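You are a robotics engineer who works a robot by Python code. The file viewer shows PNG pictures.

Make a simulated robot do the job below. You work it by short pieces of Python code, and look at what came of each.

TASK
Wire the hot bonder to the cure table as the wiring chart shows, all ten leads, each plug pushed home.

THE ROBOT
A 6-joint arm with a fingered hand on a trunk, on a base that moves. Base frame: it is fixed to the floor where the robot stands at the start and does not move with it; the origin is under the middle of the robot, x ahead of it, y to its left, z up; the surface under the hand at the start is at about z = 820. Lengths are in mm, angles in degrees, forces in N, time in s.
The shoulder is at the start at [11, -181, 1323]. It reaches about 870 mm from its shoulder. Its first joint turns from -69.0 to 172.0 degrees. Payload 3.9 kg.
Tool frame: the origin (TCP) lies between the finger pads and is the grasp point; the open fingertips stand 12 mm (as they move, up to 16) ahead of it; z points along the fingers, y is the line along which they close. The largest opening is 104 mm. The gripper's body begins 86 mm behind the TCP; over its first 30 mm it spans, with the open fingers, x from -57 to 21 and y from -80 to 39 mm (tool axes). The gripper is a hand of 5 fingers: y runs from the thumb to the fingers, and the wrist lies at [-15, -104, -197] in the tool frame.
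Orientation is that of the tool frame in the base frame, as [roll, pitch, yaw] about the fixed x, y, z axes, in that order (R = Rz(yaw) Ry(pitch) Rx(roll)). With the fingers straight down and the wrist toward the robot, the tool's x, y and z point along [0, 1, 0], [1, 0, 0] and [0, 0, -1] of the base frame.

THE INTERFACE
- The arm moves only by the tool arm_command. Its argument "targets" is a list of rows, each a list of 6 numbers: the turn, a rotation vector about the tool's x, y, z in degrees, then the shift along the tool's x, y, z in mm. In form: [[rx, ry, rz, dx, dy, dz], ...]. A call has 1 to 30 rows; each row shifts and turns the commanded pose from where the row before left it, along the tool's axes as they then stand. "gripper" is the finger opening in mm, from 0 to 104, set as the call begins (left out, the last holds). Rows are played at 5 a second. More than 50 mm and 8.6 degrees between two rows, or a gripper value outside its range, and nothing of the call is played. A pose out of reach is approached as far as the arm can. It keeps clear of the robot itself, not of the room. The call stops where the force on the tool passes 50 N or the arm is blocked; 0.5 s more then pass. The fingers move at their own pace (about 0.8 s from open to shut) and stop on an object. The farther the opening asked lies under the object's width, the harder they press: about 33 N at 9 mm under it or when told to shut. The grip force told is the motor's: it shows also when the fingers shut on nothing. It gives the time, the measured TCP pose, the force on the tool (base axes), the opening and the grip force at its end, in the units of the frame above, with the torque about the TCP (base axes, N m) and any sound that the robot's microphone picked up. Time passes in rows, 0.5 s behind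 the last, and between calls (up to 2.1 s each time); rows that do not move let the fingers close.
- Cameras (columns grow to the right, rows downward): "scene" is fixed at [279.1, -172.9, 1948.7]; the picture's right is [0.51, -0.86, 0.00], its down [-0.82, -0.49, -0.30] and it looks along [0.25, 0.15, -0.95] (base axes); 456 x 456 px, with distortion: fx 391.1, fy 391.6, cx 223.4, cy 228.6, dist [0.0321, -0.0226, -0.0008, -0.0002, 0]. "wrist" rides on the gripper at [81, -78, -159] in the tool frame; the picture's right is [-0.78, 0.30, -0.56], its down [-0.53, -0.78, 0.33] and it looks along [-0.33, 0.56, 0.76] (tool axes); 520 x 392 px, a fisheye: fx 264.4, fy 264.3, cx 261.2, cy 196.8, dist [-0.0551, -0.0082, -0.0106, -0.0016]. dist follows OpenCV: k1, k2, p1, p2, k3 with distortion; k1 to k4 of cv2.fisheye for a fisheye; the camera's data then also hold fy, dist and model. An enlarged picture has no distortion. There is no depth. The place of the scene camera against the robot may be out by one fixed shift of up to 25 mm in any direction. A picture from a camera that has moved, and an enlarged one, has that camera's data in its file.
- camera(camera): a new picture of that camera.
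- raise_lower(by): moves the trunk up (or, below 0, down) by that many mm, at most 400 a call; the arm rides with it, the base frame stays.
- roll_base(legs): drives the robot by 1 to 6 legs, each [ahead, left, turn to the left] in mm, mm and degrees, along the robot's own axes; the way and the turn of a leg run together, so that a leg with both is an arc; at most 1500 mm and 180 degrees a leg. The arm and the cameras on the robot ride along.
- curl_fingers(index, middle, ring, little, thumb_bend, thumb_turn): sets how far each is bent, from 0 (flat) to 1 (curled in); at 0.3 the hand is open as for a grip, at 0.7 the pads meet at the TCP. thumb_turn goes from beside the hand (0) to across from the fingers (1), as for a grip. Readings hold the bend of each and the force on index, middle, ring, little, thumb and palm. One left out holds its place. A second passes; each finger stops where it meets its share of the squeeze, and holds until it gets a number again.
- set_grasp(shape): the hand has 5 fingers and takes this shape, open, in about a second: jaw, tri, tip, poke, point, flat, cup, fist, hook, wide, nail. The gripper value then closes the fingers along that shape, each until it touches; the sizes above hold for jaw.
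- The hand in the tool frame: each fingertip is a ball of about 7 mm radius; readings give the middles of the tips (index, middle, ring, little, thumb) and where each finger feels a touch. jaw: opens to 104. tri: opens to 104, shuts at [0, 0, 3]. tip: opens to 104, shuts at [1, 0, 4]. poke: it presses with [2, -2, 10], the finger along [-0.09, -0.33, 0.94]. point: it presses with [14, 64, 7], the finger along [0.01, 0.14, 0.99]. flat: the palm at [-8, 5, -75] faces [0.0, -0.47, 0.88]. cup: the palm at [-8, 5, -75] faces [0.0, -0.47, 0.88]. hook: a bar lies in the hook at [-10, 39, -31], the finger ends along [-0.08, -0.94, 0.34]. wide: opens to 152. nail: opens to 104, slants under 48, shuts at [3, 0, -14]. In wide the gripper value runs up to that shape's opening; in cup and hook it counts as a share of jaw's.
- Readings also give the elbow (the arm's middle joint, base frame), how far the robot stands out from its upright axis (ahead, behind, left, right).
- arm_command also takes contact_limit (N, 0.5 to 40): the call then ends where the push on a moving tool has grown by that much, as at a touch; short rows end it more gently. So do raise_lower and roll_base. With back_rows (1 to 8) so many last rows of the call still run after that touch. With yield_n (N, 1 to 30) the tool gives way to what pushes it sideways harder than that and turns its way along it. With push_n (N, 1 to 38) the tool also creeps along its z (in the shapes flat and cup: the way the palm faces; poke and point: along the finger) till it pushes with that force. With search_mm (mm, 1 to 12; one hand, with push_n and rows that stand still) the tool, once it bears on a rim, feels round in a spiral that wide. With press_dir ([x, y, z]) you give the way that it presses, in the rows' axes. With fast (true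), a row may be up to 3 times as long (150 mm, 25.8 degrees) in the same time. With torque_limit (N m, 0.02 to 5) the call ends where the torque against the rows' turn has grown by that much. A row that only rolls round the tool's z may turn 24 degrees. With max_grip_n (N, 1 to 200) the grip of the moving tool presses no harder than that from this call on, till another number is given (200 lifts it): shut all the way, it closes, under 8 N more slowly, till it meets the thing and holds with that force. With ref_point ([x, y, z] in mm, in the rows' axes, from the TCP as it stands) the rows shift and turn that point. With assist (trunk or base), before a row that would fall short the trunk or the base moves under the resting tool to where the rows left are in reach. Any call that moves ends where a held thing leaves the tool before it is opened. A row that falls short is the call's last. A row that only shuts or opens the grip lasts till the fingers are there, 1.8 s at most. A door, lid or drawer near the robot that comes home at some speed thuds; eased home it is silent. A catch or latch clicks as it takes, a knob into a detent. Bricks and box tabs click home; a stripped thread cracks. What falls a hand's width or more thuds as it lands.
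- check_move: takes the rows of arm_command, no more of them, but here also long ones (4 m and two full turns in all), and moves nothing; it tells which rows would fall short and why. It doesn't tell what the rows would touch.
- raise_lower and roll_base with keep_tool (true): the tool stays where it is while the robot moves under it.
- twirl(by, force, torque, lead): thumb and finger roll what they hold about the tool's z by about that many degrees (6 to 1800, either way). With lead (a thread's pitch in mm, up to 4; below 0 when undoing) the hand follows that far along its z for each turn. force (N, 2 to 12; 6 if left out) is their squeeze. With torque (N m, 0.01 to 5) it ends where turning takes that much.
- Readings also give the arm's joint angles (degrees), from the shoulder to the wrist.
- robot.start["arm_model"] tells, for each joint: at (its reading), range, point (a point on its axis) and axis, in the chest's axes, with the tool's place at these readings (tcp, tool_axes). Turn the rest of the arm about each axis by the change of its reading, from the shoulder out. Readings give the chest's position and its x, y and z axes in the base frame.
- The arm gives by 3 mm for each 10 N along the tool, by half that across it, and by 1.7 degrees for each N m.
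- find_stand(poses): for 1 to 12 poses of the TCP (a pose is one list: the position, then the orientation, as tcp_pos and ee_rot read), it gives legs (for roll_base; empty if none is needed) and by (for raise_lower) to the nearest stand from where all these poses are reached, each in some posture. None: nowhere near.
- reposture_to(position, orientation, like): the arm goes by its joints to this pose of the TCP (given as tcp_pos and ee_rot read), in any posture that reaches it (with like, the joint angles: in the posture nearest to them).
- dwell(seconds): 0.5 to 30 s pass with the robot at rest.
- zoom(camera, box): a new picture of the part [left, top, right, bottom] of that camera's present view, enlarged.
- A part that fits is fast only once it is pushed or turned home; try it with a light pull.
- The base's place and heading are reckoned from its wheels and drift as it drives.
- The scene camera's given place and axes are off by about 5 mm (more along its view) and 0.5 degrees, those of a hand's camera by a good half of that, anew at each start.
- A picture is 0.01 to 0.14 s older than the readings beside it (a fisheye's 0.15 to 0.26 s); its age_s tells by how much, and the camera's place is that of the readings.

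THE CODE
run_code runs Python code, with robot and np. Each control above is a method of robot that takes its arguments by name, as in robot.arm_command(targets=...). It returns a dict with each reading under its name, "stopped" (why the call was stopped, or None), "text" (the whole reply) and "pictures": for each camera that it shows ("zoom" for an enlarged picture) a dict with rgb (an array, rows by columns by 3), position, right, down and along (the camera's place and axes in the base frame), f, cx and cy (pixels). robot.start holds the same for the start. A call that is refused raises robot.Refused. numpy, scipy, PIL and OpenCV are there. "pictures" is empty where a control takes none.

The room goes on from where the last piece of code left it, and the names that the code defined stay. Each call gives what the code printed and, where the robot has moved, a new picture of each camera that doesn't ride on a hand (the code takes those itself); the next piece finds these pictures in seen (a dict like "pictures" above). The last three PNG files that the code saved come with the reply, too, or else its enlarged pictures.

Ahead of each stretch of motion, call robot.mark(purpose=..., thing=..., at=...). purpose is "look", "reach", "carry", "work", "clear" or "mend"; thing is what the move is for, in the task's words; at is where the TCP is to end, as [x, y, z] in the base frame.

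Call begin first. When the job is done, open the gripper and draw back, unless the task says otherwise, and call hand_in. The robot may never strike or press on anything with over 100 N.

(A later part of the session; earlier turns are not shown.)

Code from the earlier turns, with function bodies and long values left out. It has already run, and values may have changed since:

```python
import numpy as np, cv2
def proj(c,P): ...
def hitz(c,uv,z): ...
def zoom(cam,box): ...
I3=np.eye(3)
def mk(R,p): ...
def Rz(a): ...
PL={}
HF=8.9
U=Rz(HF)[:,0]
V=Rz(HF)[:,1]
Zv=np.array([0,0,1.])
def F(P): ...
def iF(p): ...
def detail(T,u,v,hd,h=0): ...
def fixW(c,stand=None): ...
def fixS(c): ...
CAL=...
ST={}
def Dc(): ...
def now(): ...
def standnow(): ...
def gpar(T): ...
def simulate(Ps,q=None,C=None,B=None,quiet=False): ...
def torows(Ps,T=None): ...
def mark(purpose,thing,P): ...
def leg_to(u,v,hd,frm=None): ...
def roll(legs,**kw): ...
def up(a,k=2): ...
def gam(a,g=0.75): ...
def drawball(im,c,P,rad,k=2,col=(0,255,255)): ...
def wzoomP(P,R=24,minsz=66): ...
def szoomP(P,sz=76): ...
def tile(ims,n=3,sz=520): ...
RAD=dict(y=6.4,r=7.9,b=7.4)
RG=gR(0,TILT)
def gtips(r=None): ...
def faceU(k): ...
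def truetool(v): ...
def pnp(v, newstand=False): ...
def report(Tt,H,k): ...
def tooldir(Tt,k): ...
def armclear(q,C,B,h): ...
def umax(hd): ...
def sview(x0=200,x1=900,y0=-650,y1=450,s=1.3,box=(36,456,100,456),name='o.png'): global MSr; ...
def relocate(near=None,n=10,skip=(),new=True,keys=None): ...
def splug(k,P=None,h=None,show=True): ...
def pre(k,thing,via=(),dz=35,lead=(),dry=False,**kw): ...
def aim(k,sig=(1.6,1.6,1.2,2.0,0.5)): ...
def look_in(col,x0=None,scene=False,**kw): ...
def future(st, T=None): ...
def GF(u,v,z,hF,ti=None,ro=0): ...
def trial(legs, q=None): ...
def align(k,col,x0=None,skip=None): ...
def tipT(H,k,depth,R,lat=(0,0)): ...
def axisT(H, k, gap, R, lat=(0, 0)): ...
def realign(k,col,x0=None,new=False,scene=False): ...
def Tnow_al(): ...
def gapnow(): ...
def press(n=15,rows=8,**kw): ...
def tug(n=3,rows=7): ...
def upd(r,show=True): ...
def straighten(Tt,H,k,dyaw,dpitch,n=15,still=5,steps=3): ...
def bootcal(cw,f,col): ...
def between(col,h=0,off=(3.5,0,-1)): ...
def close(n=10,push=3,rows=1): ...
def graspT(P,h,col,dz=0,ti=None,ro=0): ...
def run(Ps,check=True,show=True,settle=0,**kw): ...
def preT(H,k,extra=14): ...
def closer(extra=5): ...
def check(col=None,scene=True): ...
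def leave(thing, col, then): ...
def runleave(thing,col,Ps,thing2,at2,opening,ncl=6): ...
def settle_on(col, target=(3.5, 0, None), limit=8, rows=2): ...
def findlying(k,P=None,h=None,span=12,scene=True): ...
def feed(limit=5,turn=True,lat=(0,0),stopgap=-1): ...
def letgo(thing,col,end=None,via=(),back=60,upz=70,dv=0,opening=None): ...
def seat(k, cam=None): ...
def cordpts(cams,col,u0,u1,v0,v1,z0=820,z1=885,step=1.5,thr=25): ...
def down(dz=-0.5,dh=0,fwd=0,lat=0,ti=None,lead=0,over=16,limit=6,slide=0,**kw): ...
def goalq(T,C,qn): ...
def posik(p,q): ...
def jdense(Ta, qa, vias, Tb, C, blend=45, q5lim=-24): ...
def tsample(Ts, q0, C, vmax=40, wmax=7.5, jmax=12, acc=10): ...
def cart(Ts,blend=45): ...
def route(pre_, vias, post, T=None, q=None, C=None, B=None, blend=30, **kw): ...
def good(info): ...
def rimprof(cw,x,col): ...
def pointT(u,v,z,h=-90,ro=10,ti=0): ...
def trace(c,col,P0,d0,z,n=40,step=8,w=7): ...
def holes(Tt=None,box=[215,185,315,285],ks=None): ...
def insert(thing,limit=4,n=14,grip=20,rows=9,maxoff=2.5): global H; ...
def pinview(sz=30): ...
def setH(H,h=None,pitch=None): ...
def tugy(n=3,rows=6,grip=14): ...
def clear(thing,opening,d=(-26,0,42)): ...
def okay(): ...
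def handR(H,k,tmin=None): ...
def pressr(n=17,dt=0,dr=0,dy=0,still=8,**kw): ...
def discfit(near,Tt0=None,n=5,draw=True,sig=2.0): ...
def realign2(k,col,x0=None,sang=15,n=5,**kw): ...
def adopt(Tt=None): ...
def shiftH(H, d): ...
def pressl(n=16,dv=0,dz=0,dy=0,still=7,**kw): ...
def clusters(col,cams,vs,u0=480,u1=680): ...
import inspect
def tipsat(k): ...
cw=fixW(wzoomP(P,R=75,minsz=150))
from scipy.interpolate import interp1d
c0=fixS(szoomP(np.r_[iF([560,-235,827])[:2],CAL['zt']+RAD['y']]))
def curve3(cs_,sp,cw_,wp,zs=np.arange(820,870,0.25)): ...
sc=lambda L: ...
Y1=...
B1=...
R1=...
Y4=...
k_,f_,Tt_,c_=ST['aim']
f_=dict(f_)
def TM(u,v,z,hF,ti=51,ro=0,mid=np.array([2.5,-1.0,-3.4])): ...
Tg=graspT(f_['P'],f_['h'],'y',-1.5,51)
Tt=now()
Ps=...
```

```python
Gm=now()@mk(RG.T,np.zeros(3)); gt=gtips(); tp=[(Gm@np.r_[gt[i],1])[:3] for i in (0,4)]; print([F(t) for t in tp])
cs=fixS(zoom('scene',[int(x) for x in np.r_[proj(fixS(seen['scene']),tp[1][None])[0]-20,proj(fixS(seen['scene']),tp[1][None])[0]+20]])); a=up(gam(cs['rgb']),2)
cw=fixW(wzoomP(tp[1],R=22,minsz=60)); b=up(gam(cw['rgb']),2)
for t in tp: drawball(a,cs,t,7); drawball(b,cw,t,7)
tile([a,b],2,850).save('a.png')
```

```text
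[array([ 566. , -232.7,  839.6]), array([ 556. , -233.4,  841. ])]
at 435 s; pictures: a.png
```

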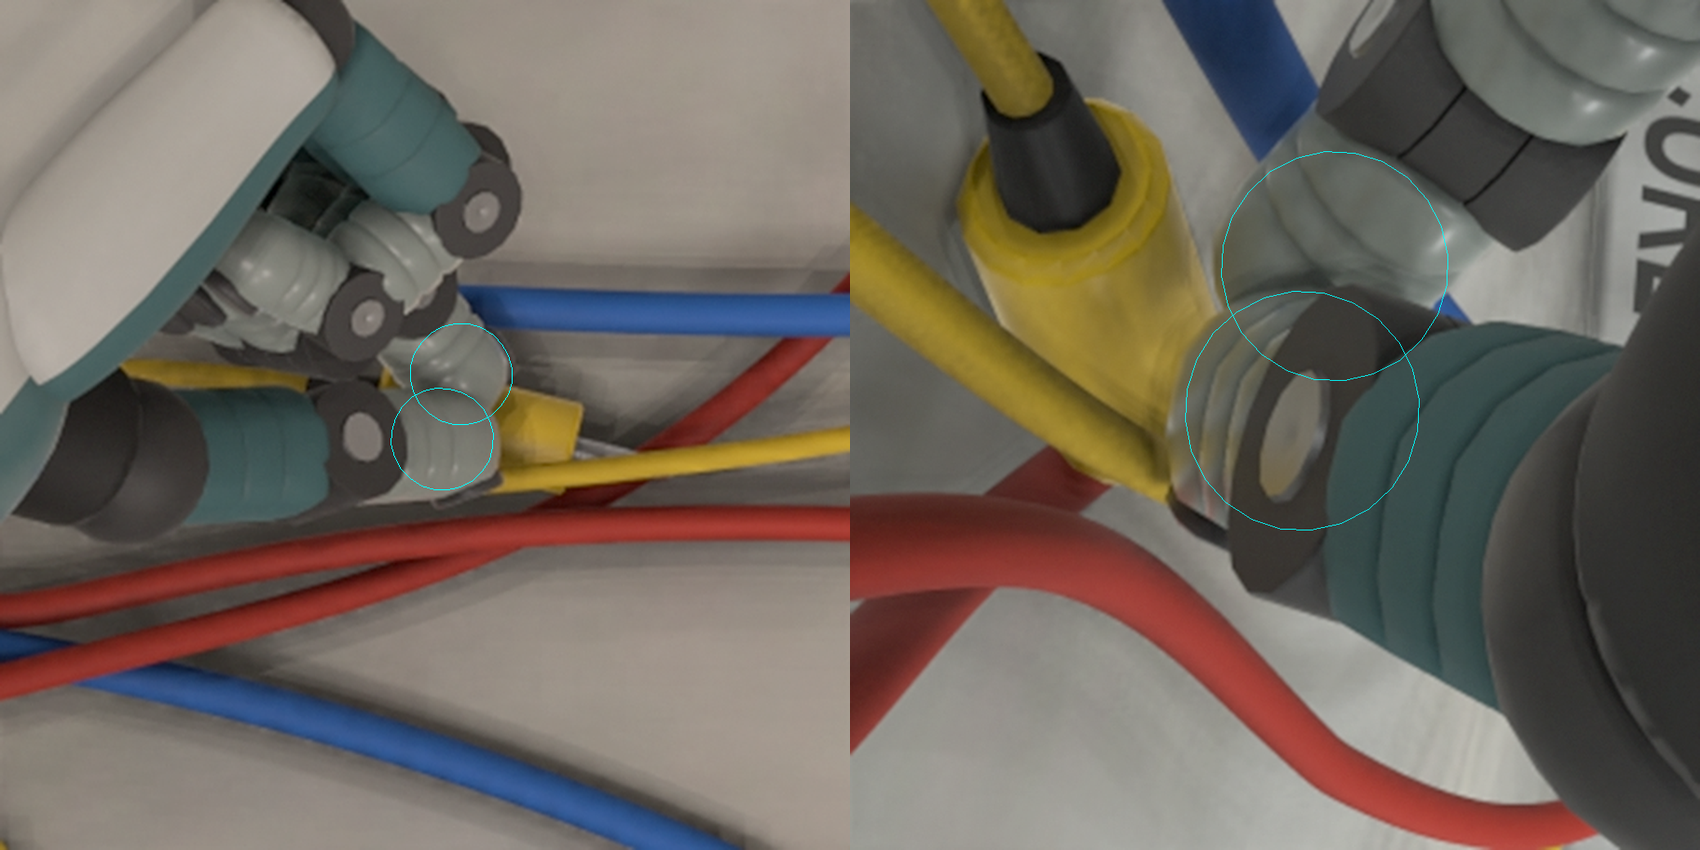

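```python
def pdown(n,rows,**kw):
    r=upd(robot.arm_command(targets=[[0]*6]*rows,push_n=n,press_dir=[float(x) for x in now()[:3,:3].T@(-Zv)],**kw))
    Gm=now()@mk(RG.T,np.zeros(3)); gt=gtips(); print([F((Gm@np.r_[gt[i],1])[:3]).tolist() for i in (0,4)]); return r
def both(Pw=None):
    Gm=now()@mk(RG.T,np.zeros(3)); gt=gtips(); tp=[(Gm@np.r_[gt[i],1])[:3] for i in (0,4)]; m=(tp[0]+tp[1])/2
    q=proj(fixS(robot.camera(camera='scene')['pictures']['scene']),m[None])[0]
    cs=fixS(zoom('scene',[int(x) for x in np.r_[q-22,q+22]])); a=up(gam(cs['rgb']),2)
    cw=fixW(wzoomP(m,R=28,minsz=70)); b=up(gam(cw['rgb']),2)
    for t in tp: drawball(a,cs,t,7); drawball(b,cw,t,7)
    tile([a,b],2,800).save('a.png')
pdown(3,4); pdown(3,3,gripper=8); both()
```

```text
t=436.2 stop=None tcpF=[560.1, -229.6, 841.0] g=[-82, 51, 0] f=[0.7, 0.3, 2.6] w=0.0 gf=5.1 ff=[0.1, 0.1] [('mean force', [-0.2, -0.1, 1.0])]
[[565.6535907526312, -231.58113214397932, 837.2393947127039], [555.6506147371329, -232.23099604730396, 838.5951777855137]]
t=437.8 stop=None tcpF=[560.6, -230.4, 837.2] g=[-82, 51, 0] f=[-1.0, 0.3, -0.8] w=10.3 gf=0.0 ff=[0.0, 0.1] [('mean force', [0.1, 0.2, 0.6])]
[[573.0542464930243, -230.60652822566166, 834.593729678565], [548.9778929147898, -234.59757964811507, 835.2345938756941]]
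at 438 s; pictures: scene, a.png
```

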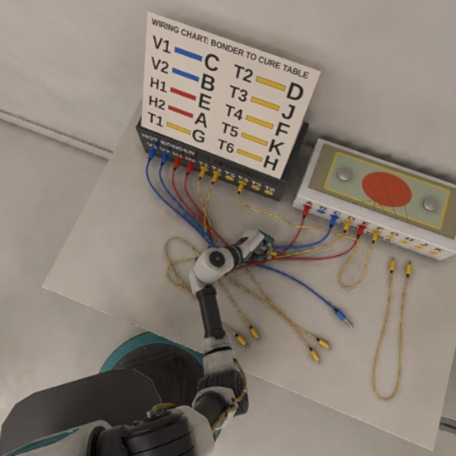

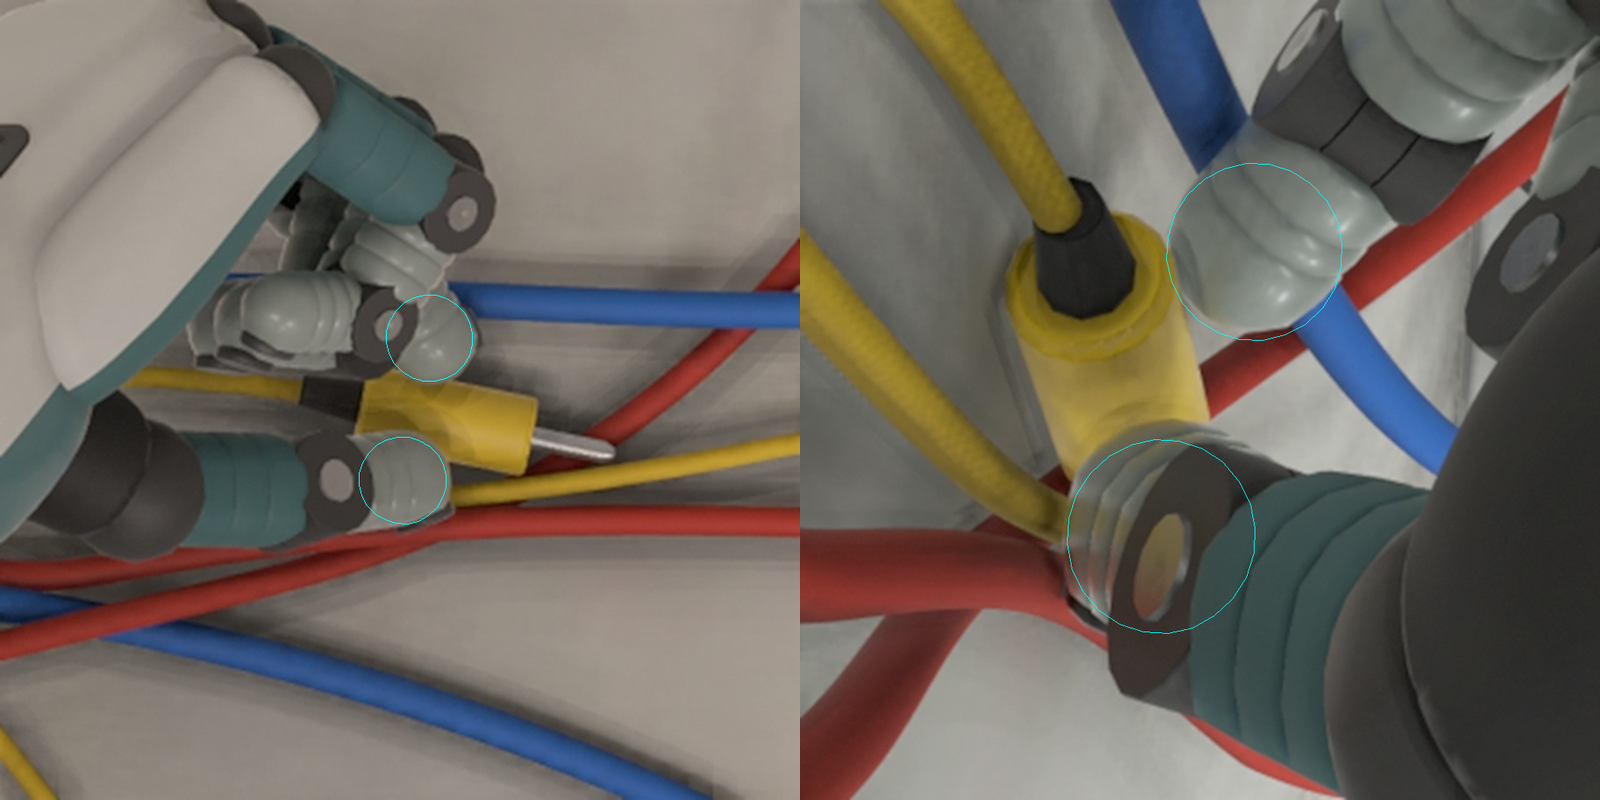

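```python
Tn=now(); R0=Tn[:3,:3]
Ps=[mk(R0,Tn[:3,3]+d[0]*U+d[1]*Zv) for d in ((1.5,-3),(2.5,-6),(3.5,-8.5))]
r=upd(robot.arm_command(targets=torows(Ps,Tn),gripper=13,contact_limit=5)); 
Gm=now()@mk(RG.T,np.zeros(3)); gt=gtips(); print([F((Gm@np.r_[gt[i],1])[:3]).round(1).tolist() for i in (0,4)]); both()
```

```text
t=439.1 stop=stopped in row 3: the force on the tool changed by as much as was asked; th tcpF=[563.0, -229.1, 836.2] g=[-82, 51, 0] f=[0.2, -0.1, 4.3] w=13.4 gf=0.0 ff=[0.0, 0.1] 
[[576.2, -229.7, 832.1], [547.7, -234.1, 834.9]]
at 439 s; pictures: scene, a.png
```

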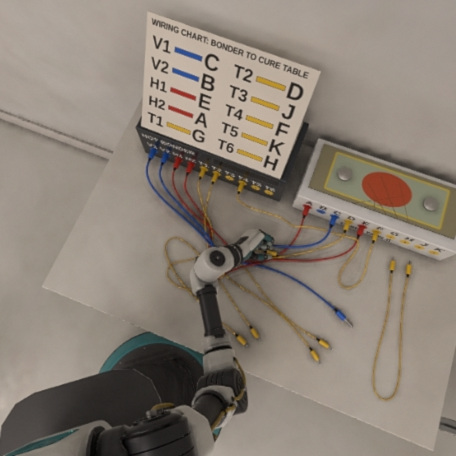

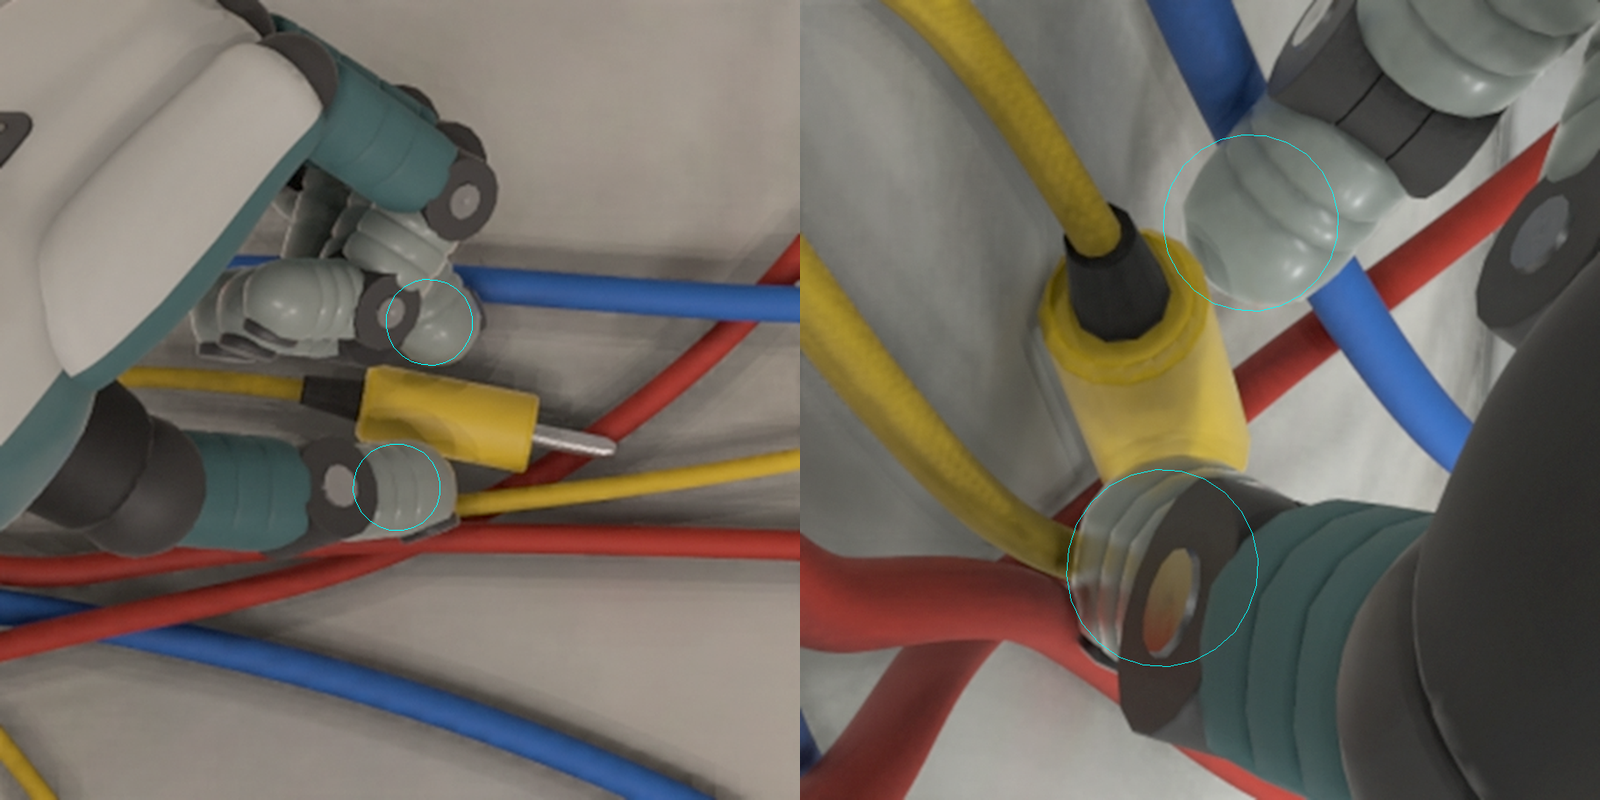

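```python
Tn=now(); R0=Tn[:3,:3]
Ps=[mk(R0,Tn[:3,3]+d[0]*U+d[1]*V) for d in ((2,0.7),(4,1.4),(6,2.1),(8,2.8),(9.5,3.2))]
r=upd(robot.arm_command(targets=torows(Ps,Tn)+[[0]*6]*2,push_n=3,press_dir=[float(x) for x in R0.T@(-Zv)])); 
Gm=now()@mk(RG.T,np.zeros(3)); gt=gtips(); print([F((Gm@np.r_[gt[i],1])[:3]).round(1).tolist() for i in (0,4)]); both()
```

```text
t=441.0 stop=None tcpF=[572.8, -226.9, 832.3] g=[-82, 51, 0] f=[-0.3, 0.6, 0.2] w=12.3 gf=0.1 ff=[0.1, 0.1] [('mean force', [-0.6, 0.3, 0.4])]
[[586.9, -227.2, 828.1], [558.9, -230.9, 830.2]]
at 441 s; pictures: scene, a.png
```

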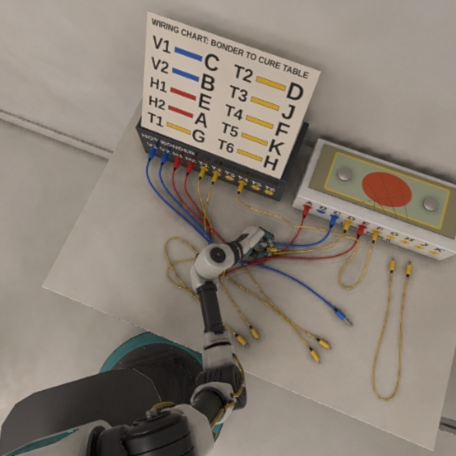

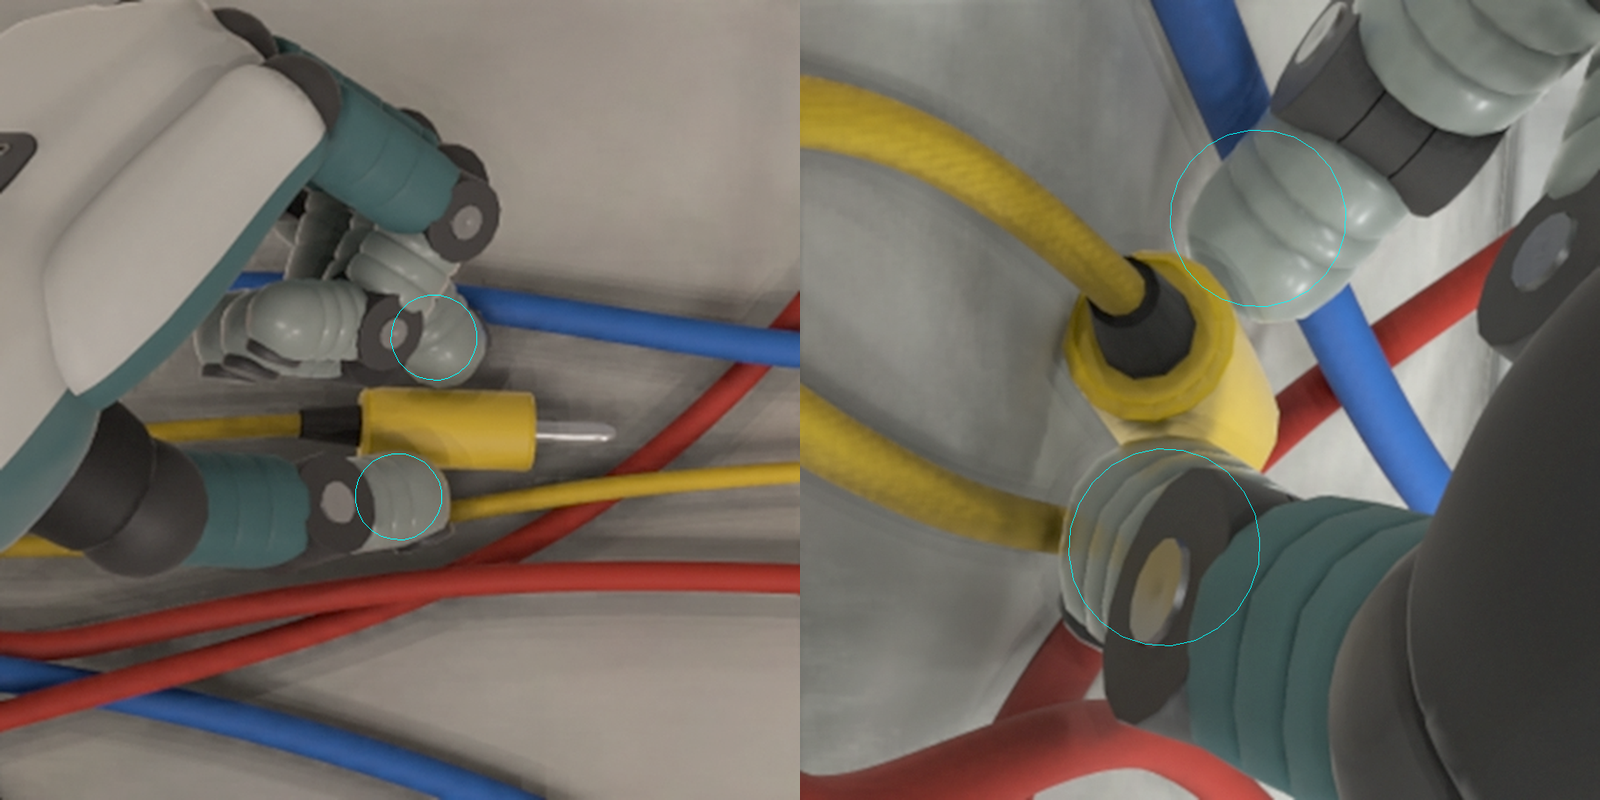

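```python
im=between('y',12,[3.5,-1,-2]); g=ST['down']; print(g['h'],g['pitch'] if 'pitch' in g else None)
Tn=now(); gt=gtips(); Gm=Tn@mk(RG.T,np.zeros(3)); piv=(Gm@np.r_[(gt[0]+gt[4])/2,1])[:3]
dh=float(np.clip(g['h'],0,12))
Ps=[mk(I3,piv-s*3.5*Zv)@mk(Rz(dh*s),np.zeros(3))@mk(I3,-piv)@Tn for s in (0.33,0.67,1)]
simulate(Ps)
r=upd(robot.arm_command(targets=torows(Ps,Tn),contact_limit=5))
ST['ti']=51; im=between('y',0,[3.5,0,-2]); okay(); both()
```

```text
plug from between the tips [2.9, 0.3, -3.3] h 11.9 inl 80 82 tips [[-2.8, 13.8, 2.3], [-3.1, -14.4, 4.3]] None
11.882611990479814 -4.205797812360889
sim n=3 err 0.0 dq 4 col 55 tb 16 bx 150 |q5| 58 jm [60, 41, 63, 120, 47, 145] end [-6, 21, 81, -42, -58, 24]
t=442.2 stop=None tcpF=[571.6, -228.0, 830.2] g=[-70, 51, 0] f=[0.1, 0.8, 1.5] w=15.7 gf=0.1 ff=[0.0, 0.0] 
plug from between the tips [3.1, 1.2, -2.3] h 0.1 inl 72 76 tips [[-3.1, 12.4, 1.8], [-3.1, -14.8, 2.8]] None
okay False [ 3.1  1.2 -2.3]
at 442 s; pictures: scene, a.png
```

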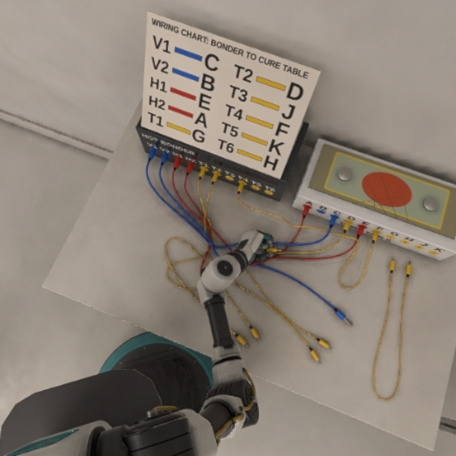

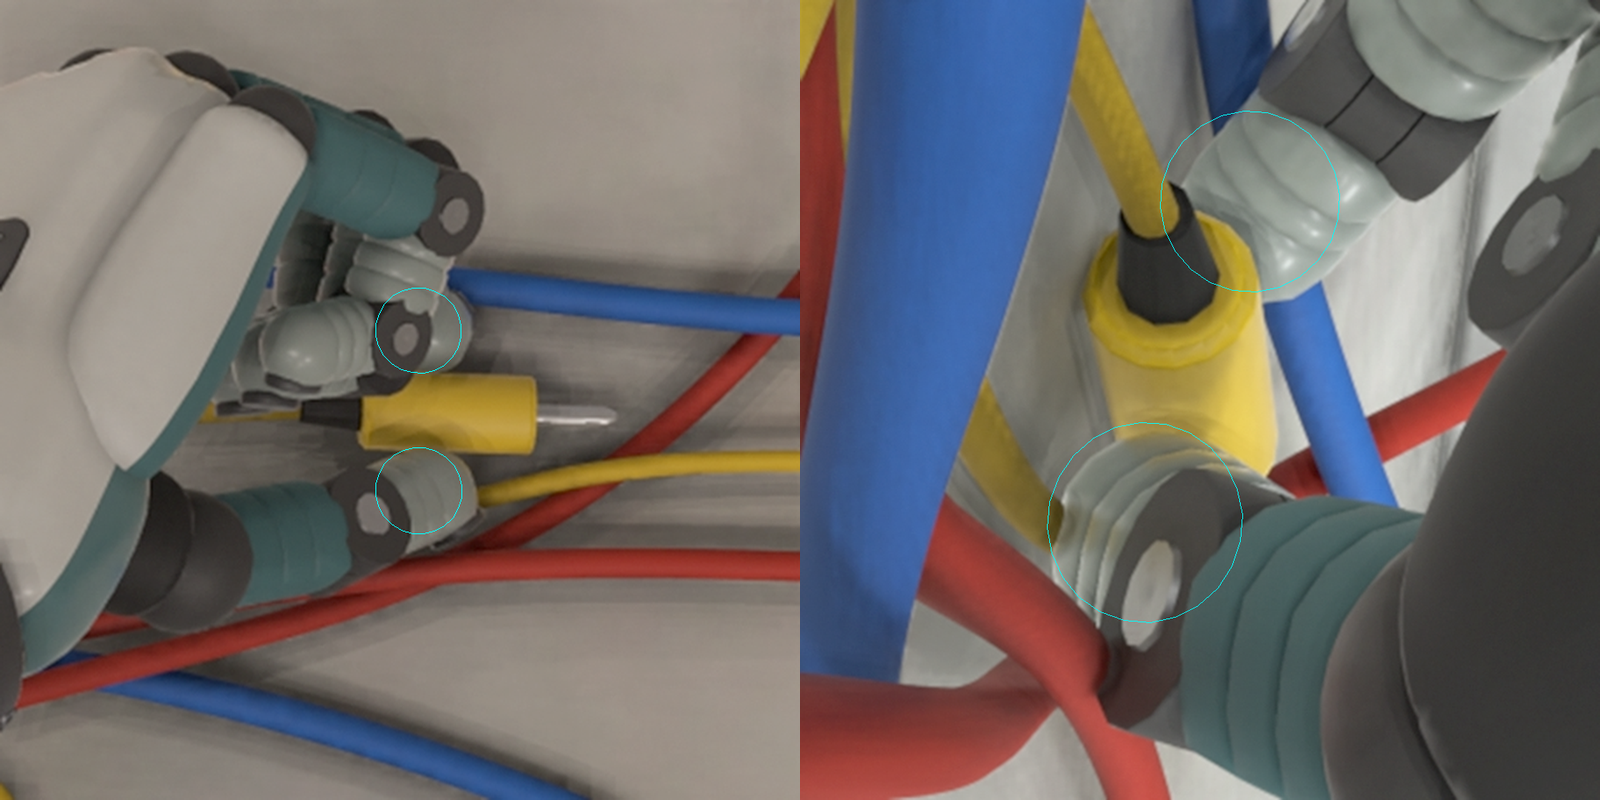

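```python
r=close(10,3.5,3); H=look_in('y'); both()
```

```text
t=443.9 stop=None tcpF=[571.5, -228.2, 830.3] g=[-70, 51, 0] f=[-0.3, -0.8, 2.9] w=5.4 gf=10.0 ff=[11.7, 10.1] [('mean force', [0.0, -0.8, 3.3])]
in hand: P [5.13, 0.55, -5.13] h 2.7+-0.4 pitch -4.5+-0.3 front [19.07, 1.2, -6.22] grip 16.5 mid [2.9, 0.1, -1.9] inl 99/109 (w67 s0 b21 c21) off [-0.0, 0.0, 0.0]
at 444 s; pictures: scene, a.png
```

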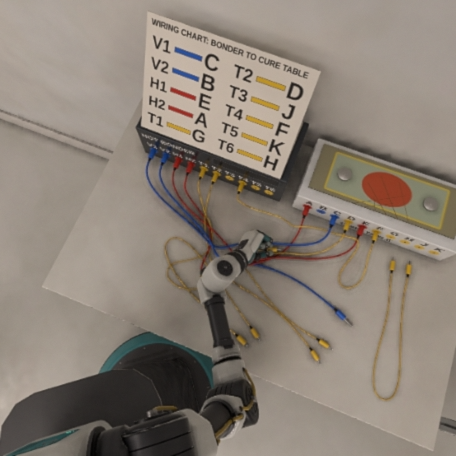

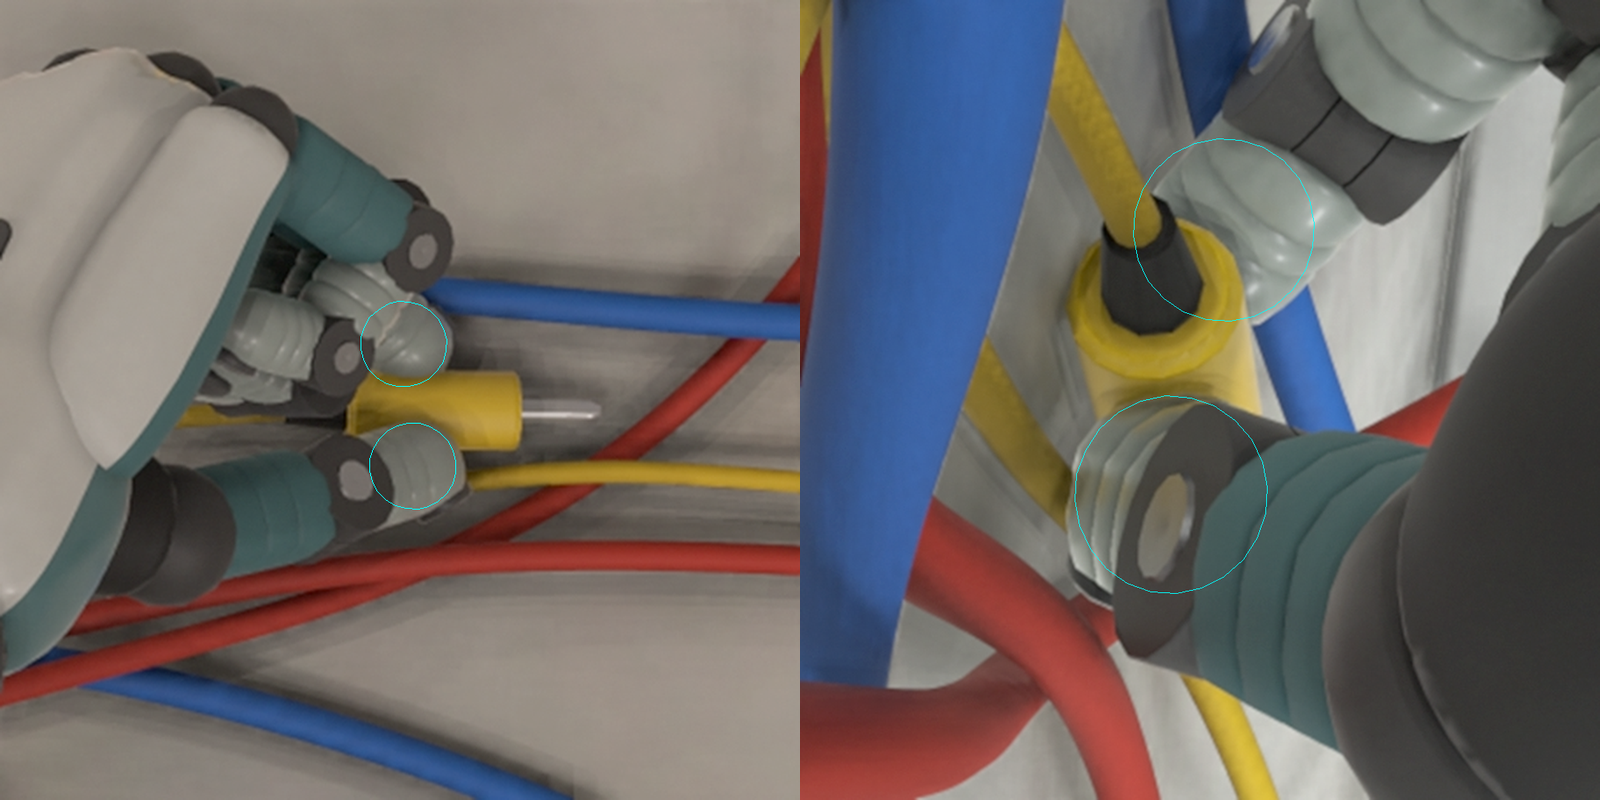

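```python
Tn=now(); R0=Tn[:3,:3]; mark('carry','yellow lead plug to socket G',iF([682,-539,870]))
Ps=[mk(R0,Tn[:3,3]+d*Zv+e*U) for d,e in ((3,0),(8,0),(15,-0.5),(24,-1),(33,-2),(39,-2))]
r=run(Ps,settle=1); H=look_in('y',x0=H['x'][:5]); both(); sview()
```

```text
t=446.3 stop=None tcpF=[570.6, -229.5, 868.8] g=[-70, 51, 0] f=[-0.3, 0.4, -0.3] w=5.5 gf=10.5 ff=[10.6, 10.2] 
in hand: P [4.77, 0.48, -5.37] h 2.7+-0.4 pitch -3.7+-0.3 front [18.72, 1.14, -6.27] grip 16.3 mid [2.6, 0.5, -2.5] inl 102/106 (w64 s0 b21 c21) off [-0.0, -0.0, 0.0]
at 446 s; pictures: scene, a.png, o.png
```

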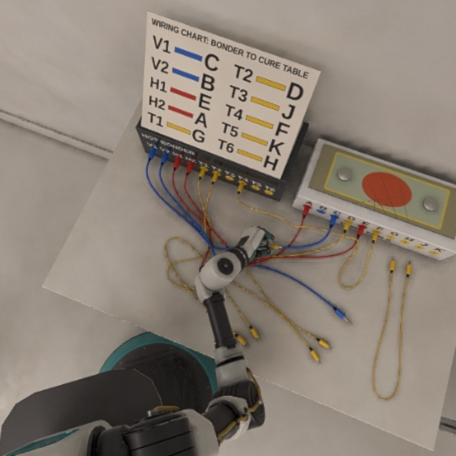

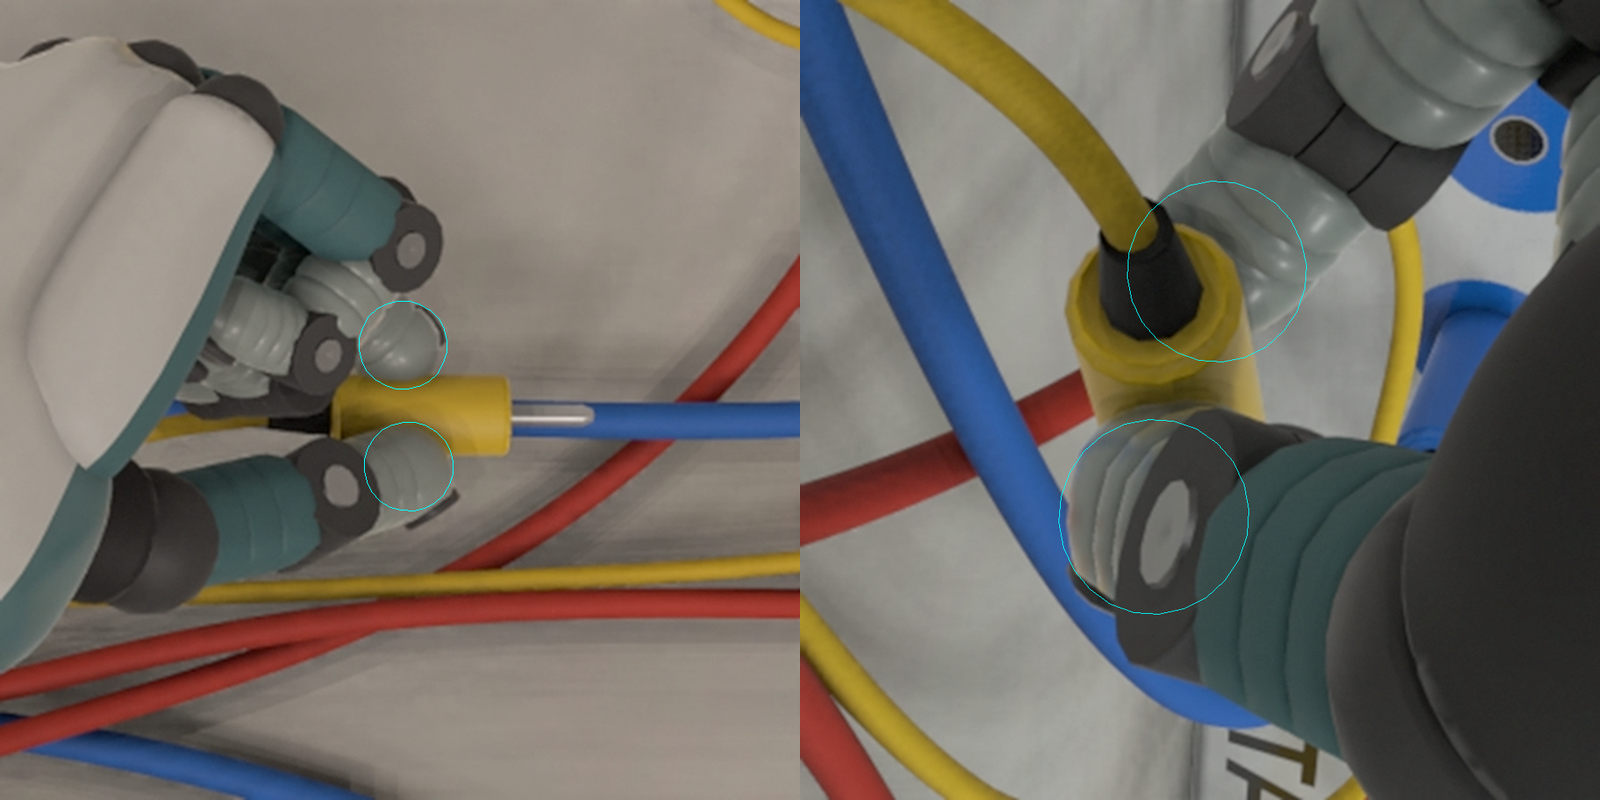

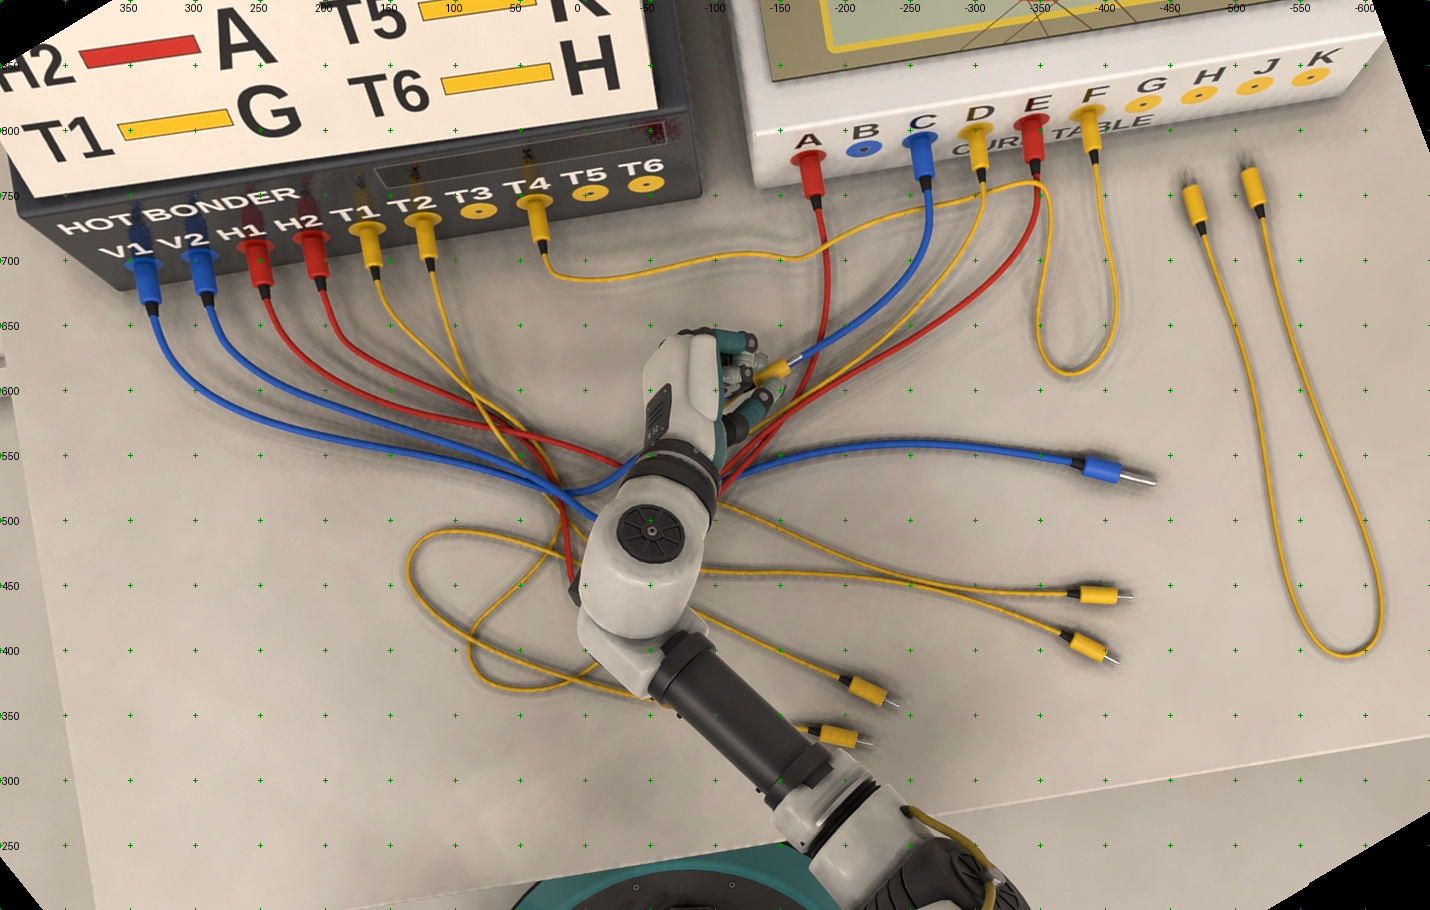

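```python
ST['roll']=0
TG=axisT(H,'G',-3,handR(H,'G')); TGp=preT(H,'G',12); T3i=axisT(H,'T3',-3,handR(H,'T3'))
Ty3=graspT(*PL['y3a'],'y',-1.5,51); print(F(PL['y3a'][0]),PL['y3a'][1]-HF, standnow())
for st in [(-27,-200,32),(-27,-230,30),(-27,-265,30),(-27,-300,30),(-27,-265,36),(-27,-300,36),(-27,-330,38)]:
    print(st,'umax',round(umax(st[2]),1),'hand->',F(future(st)[:3,3]).round(),np.round(gpar(future(st))[0]-HF))
    for n_,T_ in (('G',TG),('y3a',Ty3),('T3',T3i)): print('   ',n_,detail(T_,*st))
```

```text
[ 661.  -575.8  830. ] 5.943716000764061 [-30.5 -36.1  38. ]
Traceback (most recent call last):
  File "code244", line 5, in <module>
    print(st,'umax',round(umax(st[2]),1),'hand->',F(future(st)[:3,3]).round(),np.round(gpar(future(st))[0]-HF))
                                                    ~~~~~~~~~~^^^^^^
TypeError: tuple indices must be integers or slices, not tuple
at 446 s; pictures: none, as the robot has not moved
```

```python
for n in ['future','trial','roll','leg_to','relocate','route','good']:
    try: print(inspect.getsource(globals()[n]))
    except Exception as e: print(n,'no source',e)
for st in [(-27,-200,32),(-27,-230,30),(-27,-265,30),(-27,-300,30),(-27,-265,36),(-27,-300,36),(-27,-330,38)]:
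    fu=future(st); print(st,'umax',round(umax(st[2]),1),'hand->',F(fu[0][:3,3]).round(),np.round(gpar(fu[0])[0]-HF))
    for n_,T_ in (('G',TG),('y3a',Ty3),('T3',T3i)): print('   ',n_,detail(T_,*st))
```

```text
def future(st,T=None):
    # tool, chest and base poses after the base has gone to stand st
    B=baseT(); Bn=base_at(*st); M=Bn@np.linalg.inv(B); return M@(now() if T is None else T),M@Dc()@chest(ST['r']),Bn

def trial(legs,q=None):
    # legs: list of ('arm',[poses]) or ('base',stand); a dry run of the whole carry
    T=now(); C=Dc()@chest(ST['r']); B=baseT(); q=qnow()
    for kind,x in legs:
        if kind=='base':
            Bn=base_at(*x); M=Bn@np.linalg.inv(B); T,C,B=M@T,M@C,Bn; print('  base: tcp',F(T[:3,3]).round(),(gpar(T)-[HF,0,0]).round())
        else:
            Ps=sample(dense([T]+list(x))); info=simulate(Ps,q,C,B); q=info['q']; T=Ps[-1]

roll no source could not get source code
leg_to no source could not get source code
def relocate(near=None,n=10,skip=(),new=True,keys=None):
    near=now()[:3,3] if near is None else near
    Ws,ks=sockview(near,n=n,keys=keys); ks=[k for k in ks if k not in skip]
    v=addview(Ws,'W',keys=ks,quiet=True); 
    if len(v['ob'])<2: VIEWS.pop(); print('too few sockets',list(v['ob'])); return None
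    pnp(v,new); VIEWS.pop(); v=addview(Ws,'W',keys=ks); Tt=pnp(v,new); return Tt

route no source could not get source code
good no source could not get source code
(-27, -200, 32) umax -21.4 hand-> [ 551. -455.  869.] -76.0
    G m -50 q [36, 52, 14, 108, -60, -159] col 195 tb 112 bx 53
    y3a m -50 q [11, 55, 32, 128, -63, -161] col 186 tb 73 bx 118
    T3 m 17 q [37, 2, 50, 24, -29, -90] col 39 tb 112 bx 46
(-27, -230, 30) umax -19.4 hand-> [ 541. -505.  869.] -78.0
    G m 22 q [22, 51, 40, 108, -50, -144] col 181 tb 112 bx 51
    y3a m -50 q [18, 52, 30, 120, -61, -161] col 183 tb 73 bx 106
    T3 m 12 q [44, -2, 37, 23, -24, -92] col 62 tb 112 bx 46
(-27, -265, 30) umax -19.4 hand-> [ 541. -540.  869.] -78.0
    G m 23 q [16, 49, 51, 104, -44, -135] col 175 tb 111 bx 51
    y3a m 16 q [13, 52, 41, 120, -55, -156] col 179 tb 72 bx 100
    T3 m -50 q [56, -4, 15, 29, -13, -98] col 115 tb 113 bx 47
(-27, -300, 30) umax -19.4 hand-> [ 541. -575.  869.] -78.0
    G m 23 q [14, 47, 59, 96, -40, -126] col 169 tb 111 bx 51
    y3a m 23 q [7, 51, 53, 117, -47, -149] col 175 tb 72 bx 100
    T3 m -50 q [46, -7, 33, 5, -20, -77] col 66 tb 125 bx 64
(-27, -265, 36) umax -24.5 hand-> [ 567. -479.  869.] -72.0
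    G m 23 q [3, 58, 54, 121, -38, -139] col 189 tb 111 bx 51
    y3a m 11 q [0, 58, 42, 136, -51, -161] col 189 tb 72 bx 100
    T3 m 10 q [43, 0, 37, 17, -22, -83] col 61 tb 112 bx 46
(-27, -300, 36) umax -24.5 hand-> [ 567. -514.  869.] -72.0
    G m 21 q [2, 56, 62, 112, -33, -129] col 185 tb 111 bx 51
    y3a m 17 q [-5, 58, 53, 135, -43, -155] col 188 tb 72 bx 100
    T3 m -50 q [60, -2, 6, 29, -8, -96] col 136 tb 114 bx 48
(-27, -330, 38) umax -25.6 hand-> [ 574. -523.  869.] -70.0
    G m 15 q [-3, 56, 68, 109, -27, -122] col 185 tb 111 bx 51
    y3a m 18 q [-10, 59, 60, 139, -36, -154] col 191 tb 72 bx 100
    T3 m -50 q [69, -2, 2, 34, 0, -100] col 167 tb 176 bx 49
at 446 s; pictures: none, as the robot has not moved
```

```python
Ty3b=graspT(*PL['y3b'],'y',-1.5,51)
for ro in (0,-10):
  ST['roll']=ro; TJ=axisT(H,'J',-8,handR(H,'J')); TG=axisT(H,'G',-8,handR(H,'G'))
  for st in [(-26,-290,30),(-26,-310,33),(-26,-330,30),(-26,-330,35),(-26,-350,33)]:
    fu=future(st); print(ro,st,'hand->',F(fu[0][:3,3]).round(),np.round(gpar(fu[0])[0]-HF))
    for n_,T_ in (('G',TG),('J',TJ))+((('y3a',Ty3),('y3b',Ty3b)) if ro==0 else ()): print('   ',n_,detail(T_,*st))
ST['roll']=0
```

```text
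0 (-26, -290, 30) hand-> [ 542. -565.  869.] -78.0
    G m 20 q [16, 47, 55, 98, -42, -130] col 170 tb 111 bx 46
    J m -50 q [37, 50, 18, 105, -59, -156] col 191 tb 111 bx 50
    y3a m 22 q [8, 51, 50, 119, -49, -150] col 176 tb 72 bx 100
    y3b m -50 q [31, 50, 15, 112, -65, -168] col 186 tb 73 bx 96
0 (-26, -310, 33) hand-> [ 556. -555.  869.] -75.0
    G m 20 q [9, 50, 61, 100, -36, -125] col 173 tb 111 bx 46
    J m 19 q [19, 54, 37, 114, -50, -147] col 187 tb 112 bx 45
    y3a m 23 q [0, 54, 56, 125, -43, -149] col 181 tb 72 bx 100
    y3b m 14 q [9, 54, 39, 126, -54, -158] col 183 tb 72 bx 94
0 (-26, -330, 30) hand-> [ 542. -605.  869.] -78.0
    G m 20 q [15, 44, 62, 89, -39, -121] col 160 tb 111 bx 46
    J m 20 q [21, 50, 43, 105, -48, -141] col 179 tb 112 bx 45
    y3a m 29 q [5, 49, 60, 113, -43, -142] col 171 tb 72 bx 100
    y3b m 20 q [11, 51, 46, 118, -51, -152] col 176 tb 72 bx 94
0 (-26, -330, 35) hand-> [ 564. -554.  869.] -73.0
    G m 20 q [5, 51, 66, 99, -32, -120] col 175 tb 111 bx 46
    J m 20 q [10, 56, 46, 119, -43, -142] col 188 tb 112 bx 45
    y3a m 24 q [-5, 56, 61, 128, -38, -148] col 184 tb 72 bx 100
    y3b m 16 q [1, 56, 47, 132, -48, -156] col 186 tb 72 bx 94
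0 (-26, -350, 33) hand-> [ 556. -595.  869.] -75.0
    G m 20 q [10, 46, 67, 89, -34, -115] col 165 tb 111 bx 46
    J m 20 q [12, 53, 51, 110, -42, -136] col 181 tb 111 bx 45
    y3a m 25 q [-1, 52, 65, 117, -37, -141] col 175 tb 72 bx 100
    y3b m 22 q [3, 54, 53, 124, -45, -150] col 180 tb 72 bx 94
-10 (-26, -290, 30) hand-> [ 542. -565.  869.] -78.0
    G m 21 q [13, 45, 64, 78, -39, -117] col 164 tb 126 bx 47
    J m 21 q [19, 51, 46, 96, -46, -138] col 181 tb 126 bx 47
-10 (-26, -310, 33) hand-> [ 556. -555.  869.] -75.0
    G m 21 q [8, 48, 68, 77, -35, -110] col 167 tb 126 bx 47
    J m 21 q [10, 55, 54, 100, -40, -132] col 184 tb 126 bx 47
-10 (-26, -330, 30) hand-> [ 542. -605.  869.] -78.0
    G m 21 q [14, 41, 68, 68, -39, -109] col 150 tb 126 bx 47
    J m 21 q [15, 49, 56, 88, -41, -127] col 173 tb 126 bx 47
-10 (-26, -330, 35) hand-> [ 564. -554.  869.] -73.0
    G m 20 q [4, 48, 72, 74, -32, -104] col 168 tb 126 bx 47
    J m 21 q [3, 56, 60, 100, -35, -127] col 186 tb 126 bx 47
-10 (-26, -350, 33) hand-> [ 556. -595.  869.] -75.0
    G m 21 q [9, 43, 72, 66, -36, -103] col 154 tb 126 bx 47
    J m 21 q [7, 52, 62, 90, -36, -121] col 177 tb 126 bx 47
at 446 s; pictures: none, as the robot has not moved
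```

```python
r=roll([leg_to(-28,-200,36.5)]); print(standnow(), F(r['force']) if 'force' in r else '')
H=look_in('y',x0=H['x'][:5]); sview()
```

```text
t=448.7 stop=None tcpF=[571.8, -401.4, 868.4] g=[-72, 51, 0] f=[-0.2, 0.8, -0.3] w=5.5 gf=9.9 ff=[10.8, 10.2] 
stand [ -27.3 -193.1   36.3]
[ -27.3 -193.1   36.3] 
in hand: P [4.43, 0.6, -5.5] h 3.1+-0.6 pitch -4.8+-0.3 front [18.36, 1.35, -6.66] grip 16.0 mid [2.6, 0.5, -2.5] inl 91/103 (w61 s0 b21 c21) off [0.0, 0.0, 0.0]
at 449 s; pictures: scene, o.png
```

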